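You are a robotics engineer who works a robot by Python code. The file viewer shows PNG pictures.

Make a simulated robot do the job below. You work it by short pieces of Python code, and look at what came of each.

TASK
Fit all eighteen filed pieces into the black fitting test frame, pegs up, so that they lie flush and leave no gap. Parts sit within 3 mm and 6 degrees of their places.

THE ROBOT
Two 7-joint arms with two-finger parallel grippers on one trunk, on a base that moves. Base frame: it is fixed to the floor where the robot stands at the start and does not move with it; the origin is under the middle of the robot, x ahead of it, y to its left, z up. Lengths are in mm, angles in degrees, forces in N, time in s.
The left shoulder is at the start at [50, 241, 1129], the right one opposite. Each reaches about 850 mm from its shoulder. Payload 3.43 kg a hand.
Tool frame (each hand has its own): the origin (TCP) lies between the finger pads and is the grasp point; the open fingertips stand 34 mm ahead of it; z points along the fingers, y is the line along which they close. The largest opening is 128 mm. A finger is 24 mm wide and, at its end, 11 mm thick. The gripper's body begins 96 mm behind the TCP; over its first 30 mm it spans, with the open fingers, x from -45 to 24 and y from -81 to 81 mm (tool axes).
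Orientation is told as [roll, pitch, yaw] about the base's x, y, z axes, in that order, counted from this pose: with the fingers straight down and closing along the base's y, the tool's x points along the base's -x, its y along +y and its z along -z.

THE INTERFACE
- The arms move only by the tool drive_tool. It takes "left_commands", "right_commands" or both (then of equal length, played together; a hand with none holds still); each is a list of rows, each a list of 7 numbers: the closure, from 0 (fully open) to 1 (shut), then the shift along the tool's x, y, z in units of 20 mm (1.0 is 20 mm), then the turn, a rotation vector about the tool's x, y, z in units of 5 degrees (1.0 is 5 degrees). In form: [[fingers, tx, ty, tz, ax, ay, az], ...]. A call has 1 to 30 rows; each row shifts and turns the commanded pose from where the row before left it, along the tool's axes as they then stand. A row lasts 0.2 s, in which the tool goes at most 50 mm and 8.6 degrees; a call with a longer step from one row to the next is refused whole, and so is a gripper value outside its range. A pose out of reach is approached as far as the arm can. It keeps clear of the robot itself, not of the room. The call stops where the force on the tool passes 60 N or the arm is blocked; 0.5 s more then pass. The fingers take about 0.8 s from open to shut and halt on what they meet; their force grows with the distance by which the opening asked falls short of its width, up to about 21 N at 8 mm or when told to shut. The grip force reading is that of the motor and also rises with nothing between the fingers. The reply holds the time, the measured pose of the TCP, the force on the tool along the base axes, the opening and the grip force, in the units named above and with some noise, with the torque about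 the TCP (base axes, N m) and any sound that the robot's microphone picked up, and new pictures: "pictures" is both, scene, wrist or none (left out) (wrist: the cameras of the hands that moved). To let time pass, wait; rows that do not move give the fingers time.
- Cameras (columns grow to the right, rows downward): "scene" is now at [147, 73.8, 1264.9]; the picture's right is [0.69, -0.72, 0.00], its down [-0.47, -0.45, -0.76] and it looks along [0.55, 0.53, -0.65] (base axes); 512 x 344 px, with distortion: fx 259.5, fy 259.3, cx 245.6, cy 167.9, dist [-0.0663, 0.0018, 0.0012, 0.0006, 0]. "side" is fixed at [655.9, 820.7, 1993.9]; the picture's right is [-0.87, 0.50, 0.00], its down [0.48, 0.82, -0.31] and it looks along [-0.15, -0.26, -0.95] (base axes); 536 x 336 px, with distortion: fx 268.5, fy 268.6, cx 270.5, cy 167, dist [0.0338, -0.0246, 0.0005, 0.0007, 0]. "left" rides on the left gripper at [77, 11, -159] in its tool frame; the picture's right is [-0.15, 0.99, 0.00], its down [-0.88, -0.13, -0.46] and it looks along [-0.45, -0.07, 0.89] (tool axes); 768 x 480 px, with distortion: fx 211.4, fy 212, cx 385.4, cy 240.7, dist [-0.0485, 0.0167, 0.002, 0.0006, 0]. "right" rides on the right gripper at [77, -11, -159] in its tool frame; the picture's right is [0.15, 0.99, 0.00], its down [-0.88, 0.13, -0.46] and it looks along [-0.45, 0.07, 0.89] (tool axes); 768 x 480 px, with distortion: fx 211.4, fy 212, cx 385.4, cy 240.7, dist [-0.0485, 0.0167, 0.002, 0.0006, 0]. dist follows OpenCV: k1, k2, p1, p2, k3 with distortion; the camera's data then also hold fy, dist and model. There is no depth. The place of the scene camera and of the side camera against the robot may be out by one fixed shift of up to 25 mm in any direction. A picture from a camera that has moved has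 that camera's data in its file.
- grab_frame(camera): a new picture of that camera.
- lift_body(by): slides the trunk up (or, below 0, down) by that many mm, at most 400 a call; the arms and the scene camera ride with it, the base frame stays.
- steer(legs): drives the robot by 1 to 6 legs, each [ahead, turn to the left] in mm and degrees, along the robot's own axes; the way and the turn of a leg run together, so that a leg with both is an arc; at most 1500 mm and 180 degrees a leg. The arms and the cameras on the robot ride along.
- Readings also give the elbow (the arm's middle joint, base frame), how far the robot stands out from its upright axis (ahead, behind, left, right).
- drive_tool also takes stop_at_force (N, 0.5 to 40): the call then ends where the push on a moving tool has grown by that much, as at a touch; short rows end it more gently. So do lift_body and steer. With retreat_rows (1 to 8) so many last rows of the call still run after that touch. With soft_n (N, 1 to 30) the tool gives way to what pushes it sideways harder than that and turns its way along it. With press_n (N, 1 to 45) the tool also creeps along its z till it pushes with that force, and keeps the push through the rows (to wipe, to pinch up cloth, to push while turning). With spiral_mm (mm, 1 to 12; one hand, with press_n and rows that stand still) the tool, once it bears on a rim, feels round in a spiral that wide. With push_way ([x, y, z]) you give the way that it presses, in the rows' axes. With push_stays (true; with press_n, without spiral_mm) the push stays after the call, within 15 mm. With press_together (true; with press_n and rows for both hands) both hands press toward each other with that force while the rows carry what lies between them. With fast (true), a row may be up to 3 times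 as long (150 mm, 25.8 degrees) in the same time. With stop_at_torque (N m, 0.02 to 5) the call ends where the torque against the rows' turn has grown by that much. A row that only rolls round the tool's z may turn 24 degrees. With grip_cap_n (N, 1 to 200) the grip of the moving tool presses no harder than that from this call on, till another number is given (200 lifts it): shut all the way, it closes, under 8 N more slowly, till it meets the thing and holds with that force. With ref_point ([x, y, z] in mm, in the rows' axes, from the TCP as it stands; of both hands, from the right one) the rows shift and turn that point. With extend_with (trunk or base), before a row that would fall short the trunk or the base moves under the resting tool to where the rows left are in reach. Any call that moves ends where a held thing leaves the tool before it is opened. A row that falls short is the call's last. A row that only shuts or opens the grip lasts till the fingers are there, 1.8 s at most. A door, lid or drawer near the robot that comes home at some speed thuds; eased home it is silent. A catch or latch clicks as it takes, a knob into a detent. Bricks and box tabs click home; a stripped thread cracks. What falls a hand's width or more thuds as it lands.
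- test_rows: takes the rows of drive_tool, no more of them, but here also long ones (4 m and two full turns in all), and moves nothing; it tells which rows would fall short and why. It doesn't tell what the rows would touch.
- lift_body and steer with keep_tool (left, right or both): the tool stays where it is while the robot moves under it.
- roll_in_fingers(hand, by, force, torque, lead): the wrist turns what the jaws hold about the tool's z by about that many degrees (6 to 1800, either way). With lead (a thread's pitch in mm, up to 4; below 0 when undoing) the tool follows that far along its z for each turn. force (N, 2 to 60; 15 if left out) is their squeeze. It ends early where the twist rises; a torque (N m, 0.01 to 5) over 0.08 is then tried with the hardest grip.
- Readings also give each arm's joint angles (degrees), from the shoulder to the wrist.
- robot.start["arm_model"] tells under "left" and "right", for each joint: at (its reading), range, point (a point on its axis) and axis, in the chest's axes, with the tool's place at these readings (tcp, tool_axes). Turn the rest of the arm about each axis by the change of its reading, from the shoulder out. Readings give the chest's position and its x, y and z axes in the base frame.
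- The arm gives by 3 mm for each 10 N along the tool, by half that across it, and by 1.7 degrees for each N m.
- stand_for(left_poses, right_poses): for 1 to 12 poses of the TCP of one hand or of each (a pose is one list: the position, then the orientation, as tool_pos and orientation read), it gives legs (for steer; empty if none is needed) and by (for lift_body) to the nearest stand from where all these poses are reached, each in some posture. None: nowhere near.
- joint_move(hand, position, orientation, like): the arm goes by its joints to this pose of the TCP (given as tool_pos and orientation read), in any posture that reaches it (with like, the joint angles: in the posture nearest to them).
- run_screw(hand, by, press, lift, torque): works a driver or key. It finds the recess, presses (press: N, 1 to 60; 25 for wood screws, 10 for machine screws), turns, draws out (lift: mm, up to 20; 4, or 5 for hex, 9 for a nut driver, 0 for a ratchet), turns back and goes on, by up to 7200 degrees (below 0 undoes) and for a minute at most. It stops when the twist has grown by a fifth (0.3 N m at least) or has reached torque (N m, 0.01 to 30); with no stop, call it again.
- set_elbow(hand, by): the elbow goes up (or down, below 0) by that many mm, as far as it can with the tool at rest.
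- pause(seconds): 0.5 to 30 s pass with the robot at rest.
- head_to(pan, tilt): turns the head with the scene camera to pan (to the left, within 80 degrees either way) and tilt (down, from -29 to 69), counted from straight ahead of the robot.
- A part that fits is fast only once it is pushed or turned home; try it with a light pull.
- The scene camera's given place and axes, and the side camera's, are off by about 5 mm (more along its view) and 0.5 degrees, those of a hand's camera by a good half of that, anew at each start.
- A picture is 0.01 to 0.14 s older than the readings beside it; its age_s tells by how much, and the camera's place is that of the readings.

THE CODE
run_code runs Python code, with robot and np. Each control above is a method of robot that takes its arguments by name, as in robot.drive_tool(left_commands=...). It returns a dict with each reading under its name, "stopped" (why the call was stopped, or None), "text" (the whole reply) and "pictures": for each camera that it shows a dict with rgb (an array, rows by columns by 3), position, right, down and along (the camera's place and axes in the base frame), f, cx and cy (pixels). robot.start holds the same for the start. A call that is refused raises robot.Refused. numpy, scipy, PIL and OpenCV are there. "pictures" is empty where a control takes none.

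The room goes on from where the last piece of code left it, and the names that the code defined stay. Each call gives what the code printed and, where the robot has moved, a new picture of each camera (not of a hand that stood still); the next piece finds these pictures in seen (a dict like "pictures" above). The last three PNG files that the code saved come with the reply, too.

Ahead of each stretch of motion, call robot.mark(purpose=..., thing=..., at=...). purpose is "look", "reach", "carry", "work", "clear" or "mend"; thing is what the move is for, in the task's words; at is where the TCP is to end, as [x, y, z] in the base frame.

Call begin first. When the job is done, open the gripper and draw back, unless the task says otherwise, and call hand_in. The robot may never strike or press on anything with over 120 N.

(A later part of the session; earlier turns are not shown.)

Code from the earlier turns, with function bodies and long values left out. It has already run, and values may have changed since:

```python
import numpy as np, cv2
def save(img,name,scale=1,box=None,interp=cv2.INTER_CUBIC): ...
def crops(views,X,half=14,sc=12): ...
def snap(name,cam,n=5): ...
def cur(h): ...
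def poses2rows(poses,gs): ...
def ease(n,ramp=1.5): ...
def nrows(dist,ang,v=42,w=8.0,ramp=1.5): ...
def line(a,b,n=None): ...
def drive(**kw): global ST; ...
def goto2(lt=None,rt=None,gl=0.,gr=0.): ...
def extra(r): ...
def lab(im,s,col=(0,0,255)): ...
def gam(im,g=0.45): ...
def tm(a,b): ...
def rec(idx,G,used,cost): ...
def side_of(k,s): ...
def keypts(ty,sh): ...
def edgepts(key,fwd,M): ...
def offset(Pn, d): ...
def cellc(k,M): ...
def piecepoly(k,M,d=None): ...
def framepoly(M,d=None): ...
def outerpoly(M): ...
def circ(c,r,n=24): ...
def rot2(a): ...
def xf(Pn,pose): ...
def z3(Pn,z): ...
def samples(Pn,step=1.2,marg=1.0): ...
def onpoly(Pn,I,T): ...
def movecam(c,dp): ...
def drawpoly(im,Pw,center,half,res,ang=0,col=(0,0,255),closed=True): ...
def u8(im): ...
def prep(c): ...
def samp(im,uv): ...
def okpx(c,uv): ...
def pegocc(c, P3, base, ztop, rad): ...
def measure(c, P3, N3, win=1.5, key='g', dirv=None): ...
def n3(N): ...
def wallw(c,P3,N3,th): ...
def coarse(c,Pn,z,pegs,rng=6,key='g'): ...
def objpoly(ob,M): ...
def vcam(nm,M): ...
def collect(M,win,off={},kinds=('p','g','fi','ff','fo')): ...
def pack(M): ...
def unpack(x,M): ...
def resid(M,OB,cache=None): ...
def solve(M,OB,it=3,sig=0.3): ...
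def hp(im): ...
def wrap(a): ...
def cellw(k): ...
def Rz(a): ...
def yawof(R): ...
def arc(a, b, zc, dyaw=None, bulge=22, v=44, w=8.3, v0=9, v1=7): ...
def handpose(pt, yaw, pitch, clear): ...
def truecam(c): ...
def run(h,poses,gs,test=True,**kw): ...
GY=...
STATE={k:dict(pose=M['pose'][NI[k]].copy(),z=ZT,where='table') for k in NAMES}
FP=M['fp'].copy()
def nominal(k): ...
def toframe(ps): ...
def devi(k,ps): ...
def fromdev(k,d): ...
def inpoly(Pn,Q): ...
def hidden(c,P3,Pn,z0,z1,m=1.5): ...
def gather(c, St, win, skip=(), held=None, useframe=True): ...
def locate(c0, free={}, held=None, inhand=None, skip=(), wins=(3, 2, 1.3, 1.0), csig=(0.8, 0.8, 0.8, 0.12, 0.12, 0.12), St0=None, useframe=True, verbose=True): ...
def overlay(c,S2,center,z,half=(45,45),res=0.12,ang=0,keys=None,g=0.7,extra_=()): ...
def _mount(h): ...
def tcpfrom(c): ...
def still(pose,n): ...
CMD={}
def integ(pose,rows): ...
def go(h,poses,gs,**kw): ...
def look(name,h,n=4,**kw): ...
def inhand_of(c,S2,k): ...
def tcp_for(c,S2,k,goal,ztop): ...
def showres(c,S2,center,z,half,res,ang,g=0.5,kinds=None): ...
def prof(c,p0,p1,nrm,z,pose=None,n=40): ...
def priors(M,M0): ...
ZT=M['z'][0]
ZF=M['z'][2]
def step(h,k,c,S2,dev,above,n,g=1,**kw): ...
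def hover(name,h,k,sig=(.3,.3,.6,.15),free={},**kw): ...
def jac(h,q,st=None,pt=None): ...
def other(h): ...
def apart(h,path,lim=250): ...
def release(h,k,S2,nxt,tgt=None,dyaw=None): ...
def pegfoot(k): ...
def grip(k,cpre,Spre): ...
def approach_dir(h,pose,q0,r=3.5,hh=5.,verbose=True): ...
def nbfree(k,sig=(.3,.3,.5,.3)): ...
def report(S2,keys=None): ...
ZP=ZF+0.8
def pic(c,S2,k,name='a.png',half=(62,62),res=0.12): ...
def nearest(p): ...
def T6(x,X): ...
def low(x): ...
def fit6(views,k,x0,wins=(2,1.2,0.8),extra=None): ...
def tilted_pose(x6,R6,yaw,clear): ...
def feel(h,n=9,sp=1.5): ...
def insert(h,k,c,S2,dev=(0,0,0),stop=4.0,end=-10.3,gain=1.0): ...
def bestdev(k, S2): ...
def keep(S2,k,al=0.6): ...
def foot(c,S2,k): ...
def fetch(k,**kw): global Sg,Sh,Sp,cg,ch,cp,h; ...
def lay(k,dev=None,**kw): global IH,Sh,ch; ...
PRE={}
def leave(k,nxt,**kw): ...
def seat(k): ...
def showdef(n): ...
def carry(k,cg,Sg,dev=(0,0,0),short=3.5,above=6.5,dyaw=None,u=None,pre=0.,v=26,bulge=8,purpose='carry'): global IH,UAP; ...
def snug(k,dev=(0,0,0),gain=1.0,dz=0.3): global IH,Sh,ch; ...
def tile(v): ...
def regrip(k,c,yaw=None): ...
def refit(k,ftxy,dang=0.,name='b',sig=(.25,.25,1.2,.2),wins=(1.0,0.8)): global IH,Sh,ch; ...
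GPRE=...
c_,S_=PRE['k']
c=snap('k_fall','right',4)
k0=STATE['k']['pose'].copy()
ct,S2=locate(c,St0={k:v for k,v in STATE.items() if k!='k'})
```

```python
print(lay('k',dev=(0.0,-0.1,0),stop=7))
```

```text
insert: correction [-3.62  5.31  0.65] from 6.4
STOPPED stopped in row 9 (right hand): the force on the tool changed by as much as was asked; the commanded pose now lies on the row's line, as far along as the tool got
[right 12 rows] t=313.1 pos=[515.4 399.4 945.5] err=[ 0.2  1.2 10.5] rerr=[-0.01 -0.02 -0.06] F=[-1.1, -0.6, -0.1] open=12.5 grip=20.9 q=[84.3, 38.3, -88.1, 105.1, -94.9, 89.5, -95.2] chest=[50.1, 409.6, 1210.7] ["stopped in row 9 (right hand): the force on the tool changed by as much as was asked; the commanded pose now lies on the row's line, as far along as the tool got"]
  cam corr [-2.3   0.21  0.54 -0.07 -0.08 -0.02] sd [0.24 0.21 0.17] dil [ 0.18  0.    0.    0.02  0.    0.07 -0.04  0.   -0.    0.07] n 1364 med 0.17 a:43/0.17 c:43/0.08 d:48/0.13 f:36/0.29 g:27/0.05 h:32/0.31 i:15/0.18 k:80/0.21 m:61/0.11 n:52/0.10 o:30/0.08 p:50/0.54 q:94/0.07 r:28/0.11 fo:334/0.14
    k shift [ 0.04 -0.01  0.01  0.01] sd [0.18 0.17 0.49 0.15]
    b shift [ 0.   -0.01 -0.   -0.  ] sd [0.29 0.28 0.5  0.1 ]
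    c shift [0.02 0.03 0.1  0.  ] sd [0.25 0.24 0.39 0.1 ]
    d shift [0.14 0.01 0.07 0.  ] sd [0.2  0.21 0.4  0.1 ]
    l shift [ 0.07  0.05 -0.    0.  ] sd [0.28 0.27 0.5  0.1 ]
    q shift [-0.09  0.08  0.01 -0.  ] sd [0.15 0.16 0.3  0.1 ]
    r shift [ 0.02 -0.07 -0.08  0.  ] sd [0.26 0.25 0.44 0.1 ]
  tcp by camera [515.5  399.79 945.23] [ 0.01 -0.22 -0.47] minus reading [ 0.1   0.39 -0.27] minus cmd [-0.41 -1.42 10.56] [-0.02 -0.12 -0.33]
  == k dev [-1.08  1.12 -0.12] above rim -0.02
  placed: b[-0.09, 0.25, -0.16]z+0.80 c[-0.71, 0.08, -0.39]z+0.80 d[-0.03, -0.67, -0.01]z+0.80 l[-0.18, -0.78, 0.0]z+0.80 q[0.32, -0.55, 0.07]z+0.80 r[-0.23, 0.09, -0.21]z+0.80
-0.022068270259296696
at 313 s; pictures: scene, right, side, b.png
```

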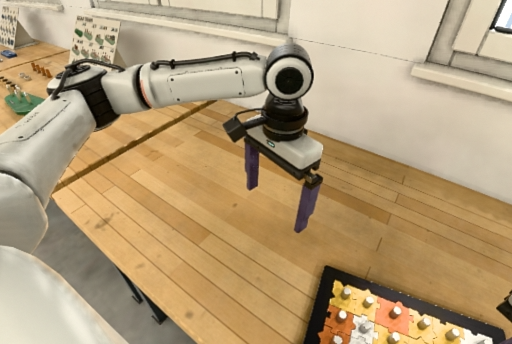

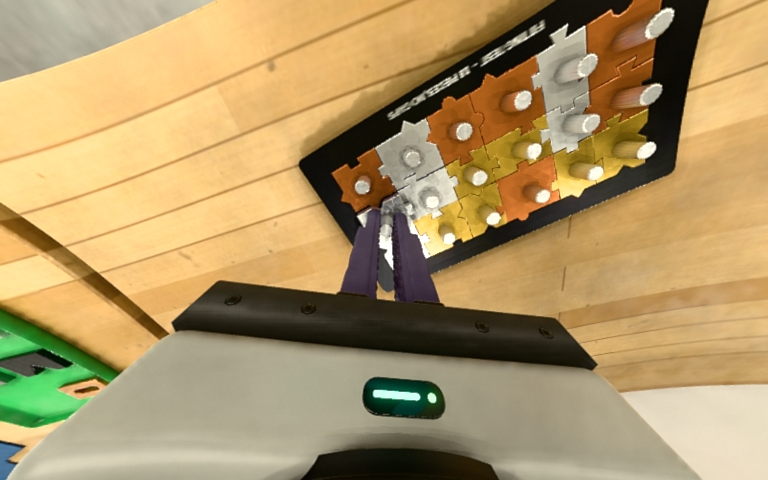

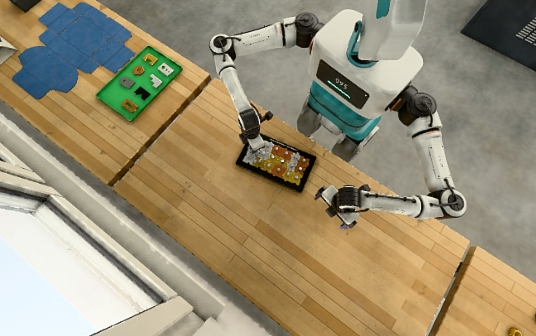

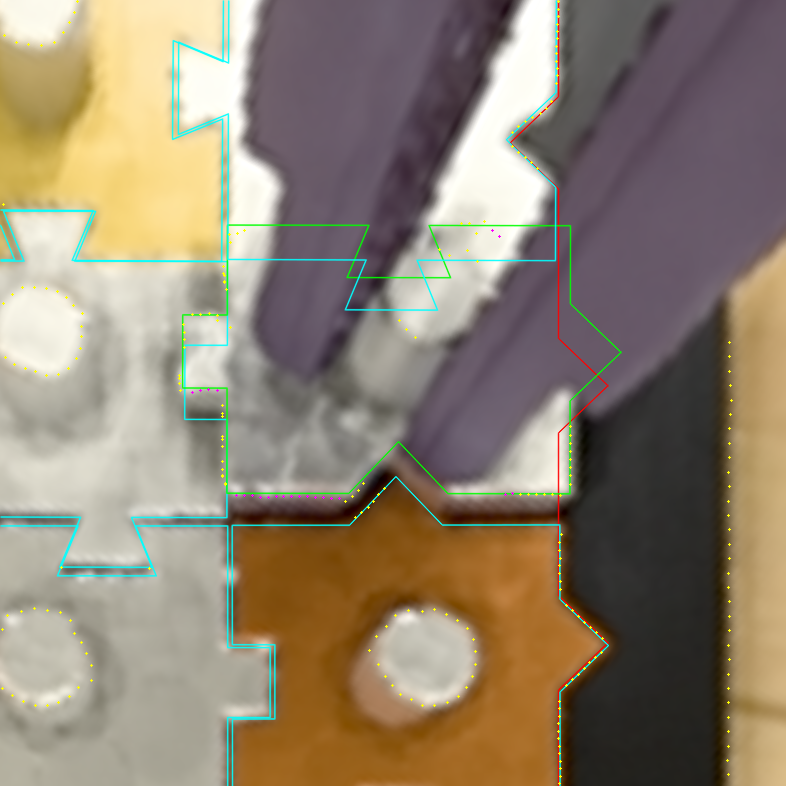

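```python
print(lay('k',dev=(0.0,-0.1,0),stop=9))
```

```text
insert: correction [ 1.08 -1.22  0.12] from -0.02
[right 9 rows] t=315.2 pos=[515.7 398.5 936.3] err=[0.5 0.3 1.3] rerr=[-0.01  0.12  0.35] F=[0.4, 1.4, 2.0] open=12.5 grip=21.2 q=[83.4, 38.6, -88.7, 105.4, -96.0, 88.5, -95.7] chest=[50.2, 409.9, 1210.9] []
  cam corr [-1.01  0.05  0.52 -0.1  -0.12 -0.06] sd [0.22 0.19 0.16] dil [ 0.28 -0.    0.    0.1  -0.28  0.09  0.    0.    0.2   0.09] n 1422 med 0.18 a:43/0.23 b:40/0.25 c:41/0.09 d:48/0.14 f:36/0.30 g:26/0.05 h:29/0.33 i:15/0.30 k:80/0.41 m:59/0.10 n:52/0.08 o:30/0.08 p:50/0.38 q:115/0.12 r:36/0.14 fi:10/0.40 fo:326/0.12
    k shift [-0.03  0.09  0.36  0.  ] sd [0.18 0.19 0.55 0.15]
    b shift [-0.14  0.24 -0.   -0.  ] sd [0.24 0.2  0.42 0.1 ]
    c shift [ 0.07 -0.03  0.16  0.  ] sd [0.25 0.24 0.38 0.1 ]
    d shift [0.06 0.02 0.07 0.  ] sd [0.19 0.2  0.39 0.1 ]
    l shift [ 0.08  0.02 -0.    0.  ] sd [0.28 0.26 0.5  0.1 ]
    q shift [-0.07  0.21  0.02  0.  ] sd [0.14 0.15 0.28 0.1 ]
    r shift [ 0.09 -0.08 -0.1   0.01] sd [0.25 0.25 0.45 0.1 ]
  tcp by camera [514.93 398.54 935.97] [-0.04 -0.27  0.01] minus reading [-0.77  0.04 -0.33] minus cmd [-0.22  0.35  1.02] [-0.05 -0.05  0.36]
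  == k dev [-0.47 -0.03  0.72] above rim -9.28
  placed: b[-0.37, 0.28, -0.16]z+0.80 c[-0.64, 0.1, -0.26]z+0.80 d[-0.04, -0.65, 0.03]z+0.80 l[-0.14, -0.74, 0.0]z+0.80 q[0.16, -0.47, 0.08]z+0.80 r[-0.15, 0.13, -0.28]z+0.81
-9.279090818359919
at 315 s; pictures: scene, right, side, b.png
```

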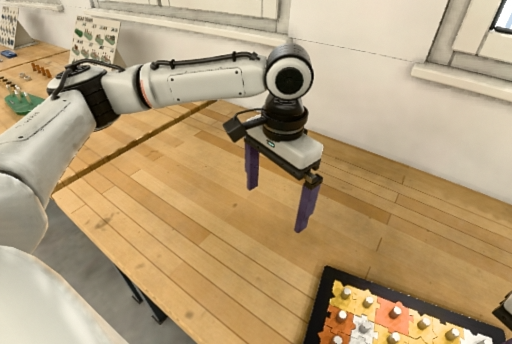

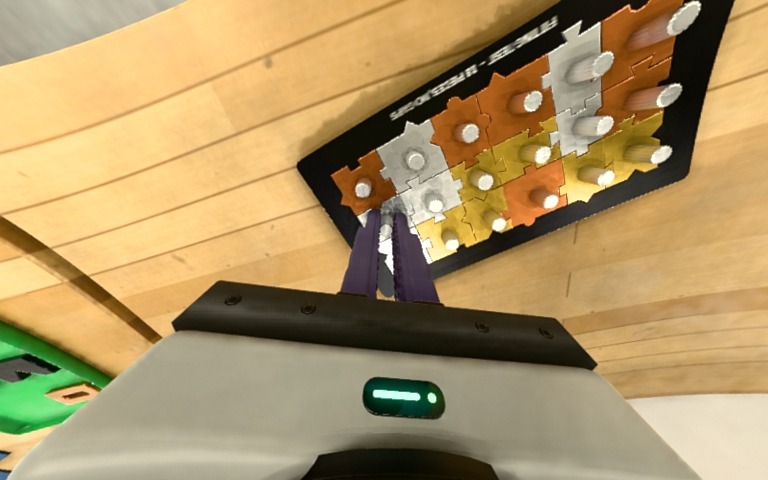

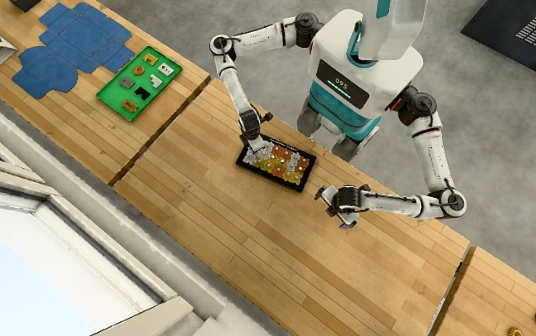

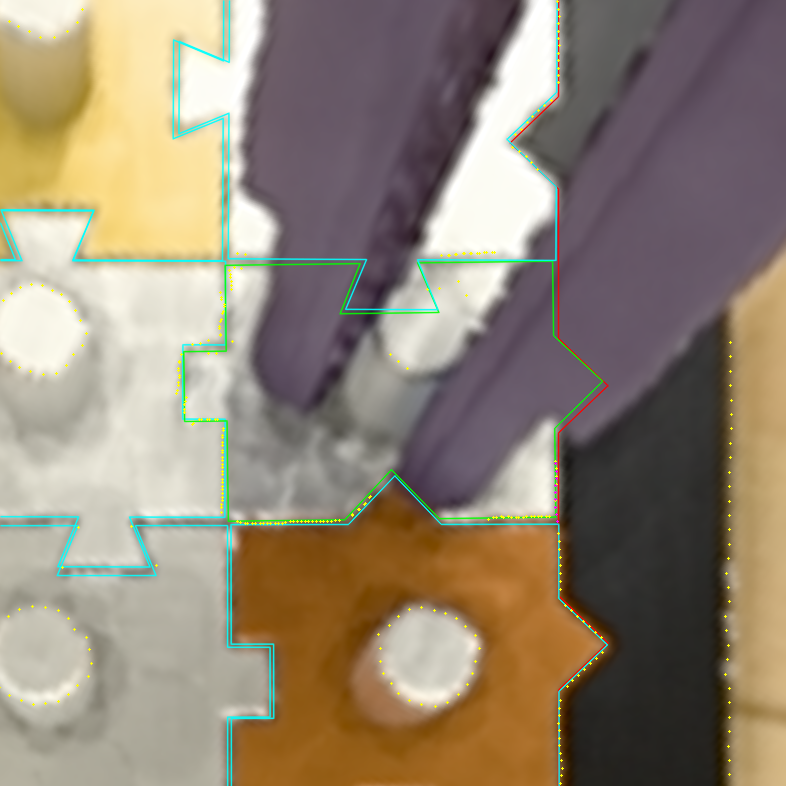

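```python
_g=GPRE; GPRE=0.0
try: leave('k',None,tgt=(np.array([510.,290.,1010.]),CMD['right'][1]))
finally: GPRE=_g
cR=snap('final_R','right',6); cL=snap('final_L','left',6)
for nm,c in (('R',cR),('L',cL)):
    prep(c); ct,S2=locate(c,free={k:(.5,.5,.8,.8) for k in STATE},wins=(3,2,1.3,1.0),verbose=False)
    print(nm,' '.join(f"{j}{devi(j,S2[j]['pose']).round(1).tolist()}z{S2[j]['z']-ZF:+.1f}" for j in S2))
    save(overlay(ct,S2,FP[:2],ZP,(160,100),0.22,ang=FP[2]),'fin_%s.png'%nm)
```

```text
[right 1 rows] t=316.0 pos=[514.2 398.4 932.5] err=[-0.9  0.1 -2.7] rerr=[-0.09  0.13  0.26] F=[0.3, 0.4, 0.8] open=22.0 grip=0.1 q=[83.1, 38.6, -88.8, 105.3, -96.2, 88.4, -95.7] chest=[50.2, 409.7, 1210.8] []
[right 7 rows] t=317.9 pos=[ 511.7  291.  1007.9] err=[ 1.7  1.  -2.1] rerr=[ 0.31 -0.07  0.26] F=[-0.7, -0.3, 0.9] open=127.9 grip=0.0 q=[88.9, 59.0, -82.1, 116.5, -87.5, 96.1, -104.8] chest=[50.3, 409.9, 1210.8] []
R a[0.2, -0.2, 0.3]z+0.6 b[-0.3, 0.2, -0.2]z+0.7 c[-0.6, 0.1, 0.0]z+0.8 d[0.0, -0.4, 0.2]z+0.9 e[-0.2, -0.1, 0.6]z+0.6 f[-0.1, -0.5, -0.1]z+1.0 g[-0.5, 0.2, -0.6]z+0.7 h[0.0, -0.2, 0.1]z+0.5 i[0.2, 0.2, -0.2]z+0.5 j[0.2, -0.2, -0.0]z+0.6 k[-0.5, -0.0, 0.7]z+0.8 l[-0.2, -0.7, 0.0]z+1.0 m[0.2, 0.1, 0.2]z+0.5 n[-0.1, 0.0, -0.1]z+0.5 o[-0.2, 0.2, 0.2]z+0.6 p[0.1, -0.3, 0.1]z+0.8 q[0.1, -0.3, 0.2]z+1.0 r[-0.2, 0.1, -0.2]z+0.8
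L a[0.1, -0.2, 0.2]z+0.9 b[-0.3, 0.3, -0.2]z+0.7 c[-0.6, 0.2, -0.2]z+1.0 d[-0.1, -0.7, -0.0]z+0.6 e[-0.3, -0.0, 0.6]z+0.8 f[-0.1, -0.6, 0.0]z+0.7 g[-0.5, 0.4, -0.4]z+0.7 h[-0.2, -0.1, 0.0]z+0.6 i[-0.2, 0.0, -0.2]z+0.4 j[0.1, -0.2, -0.0]z+0.7 k[-0.5, -0.0, 0.7]z+0.8 l[-0.2, -0.7, 0.0]z+0.7 m[0.0, 0.2, 0.3]z+0.6 n[-0.2, 0.2, -0.2]z+0.9 o[-0.2, 0.4, 0.2]z+0.9 p[0.0, -0.4, 0.0]z+0.8 q[0.2, -0.5, 0.1]z+0.8 r[-0.2, 0.1, -0.2]z+0.8
at 318 s; pictures: scene, right, side, fin_R.png, fin_L.png
```

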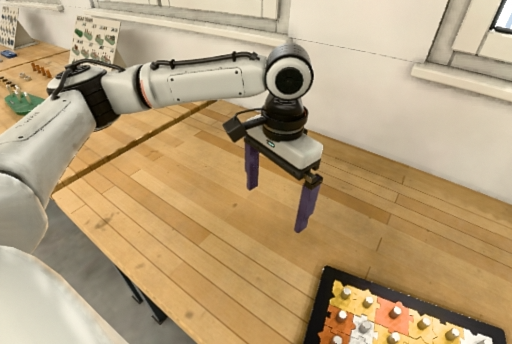

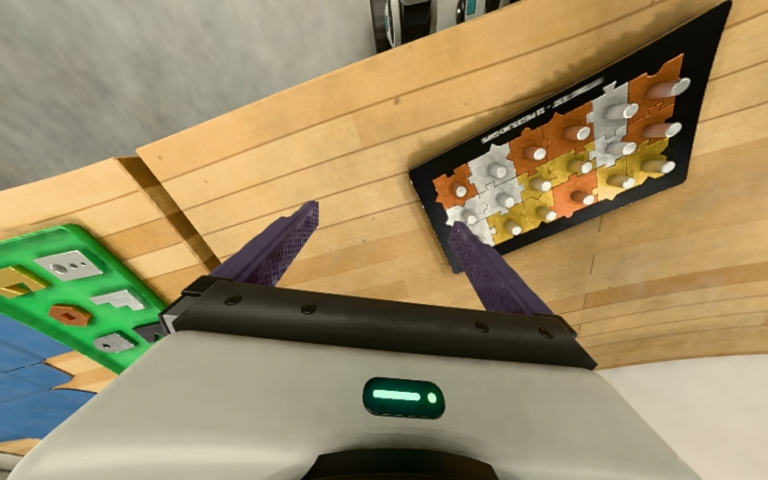

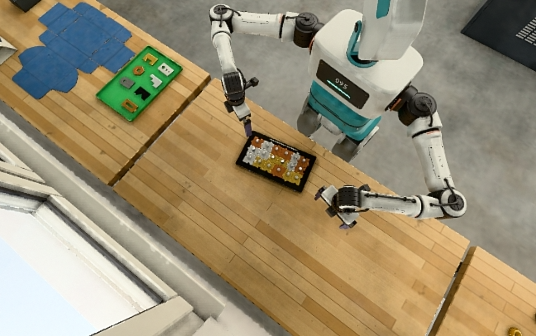

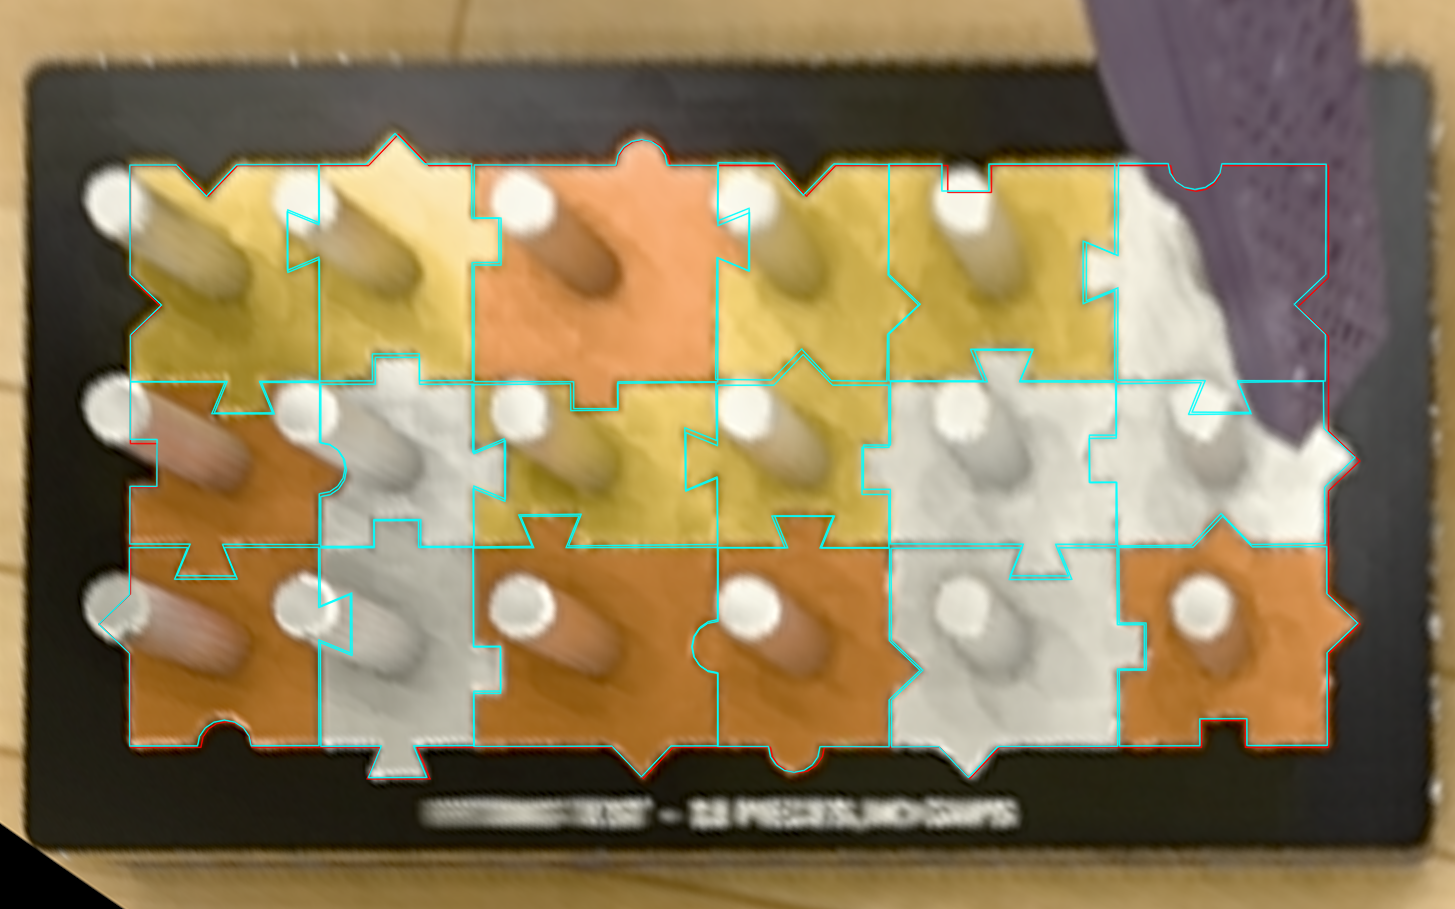

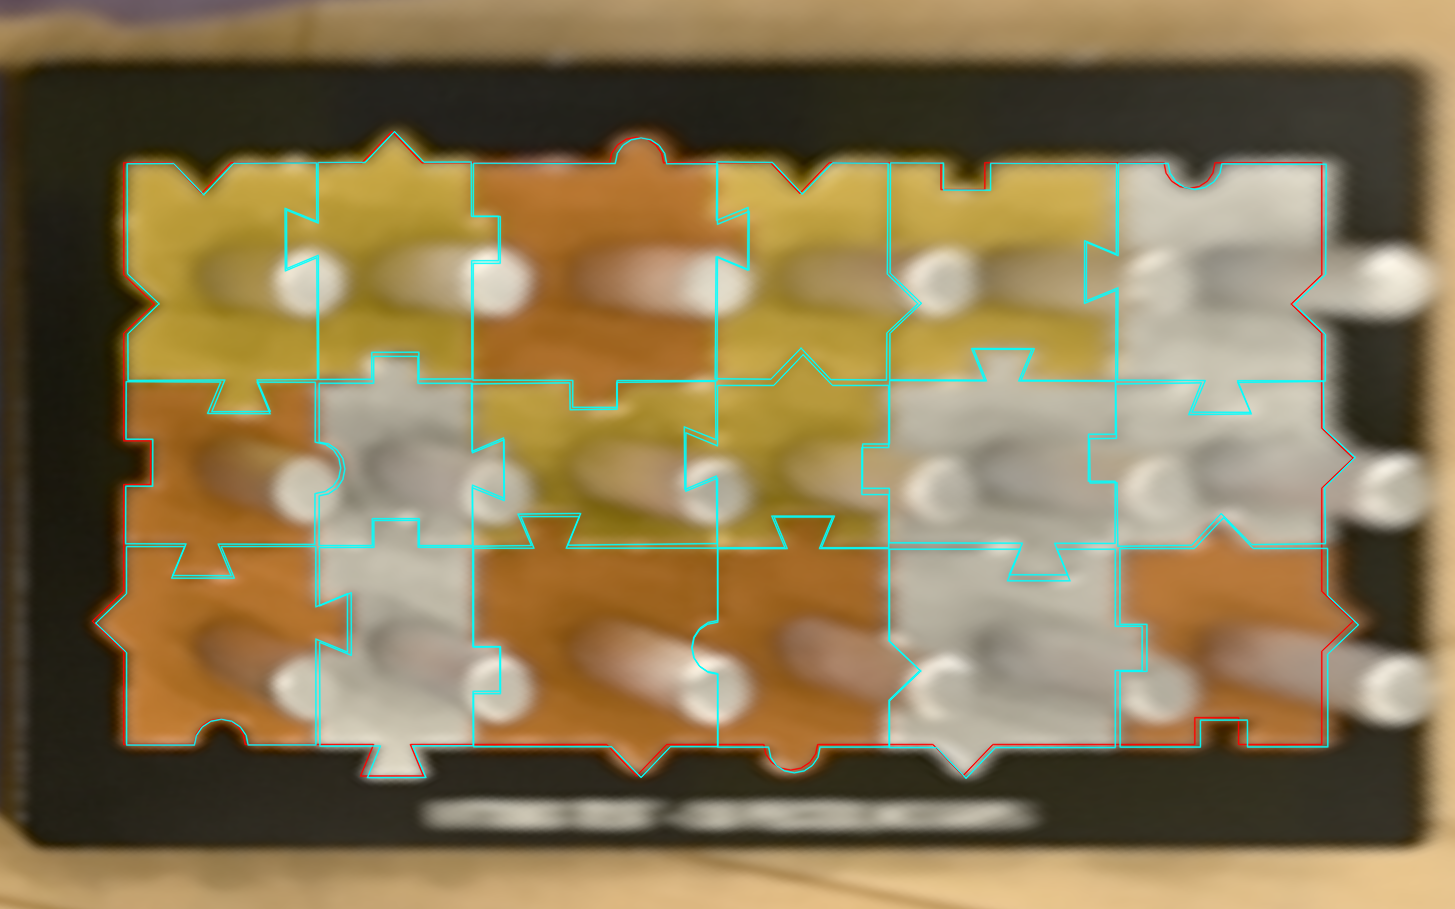

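Request:
hand_in()

```text
Handed in.
```

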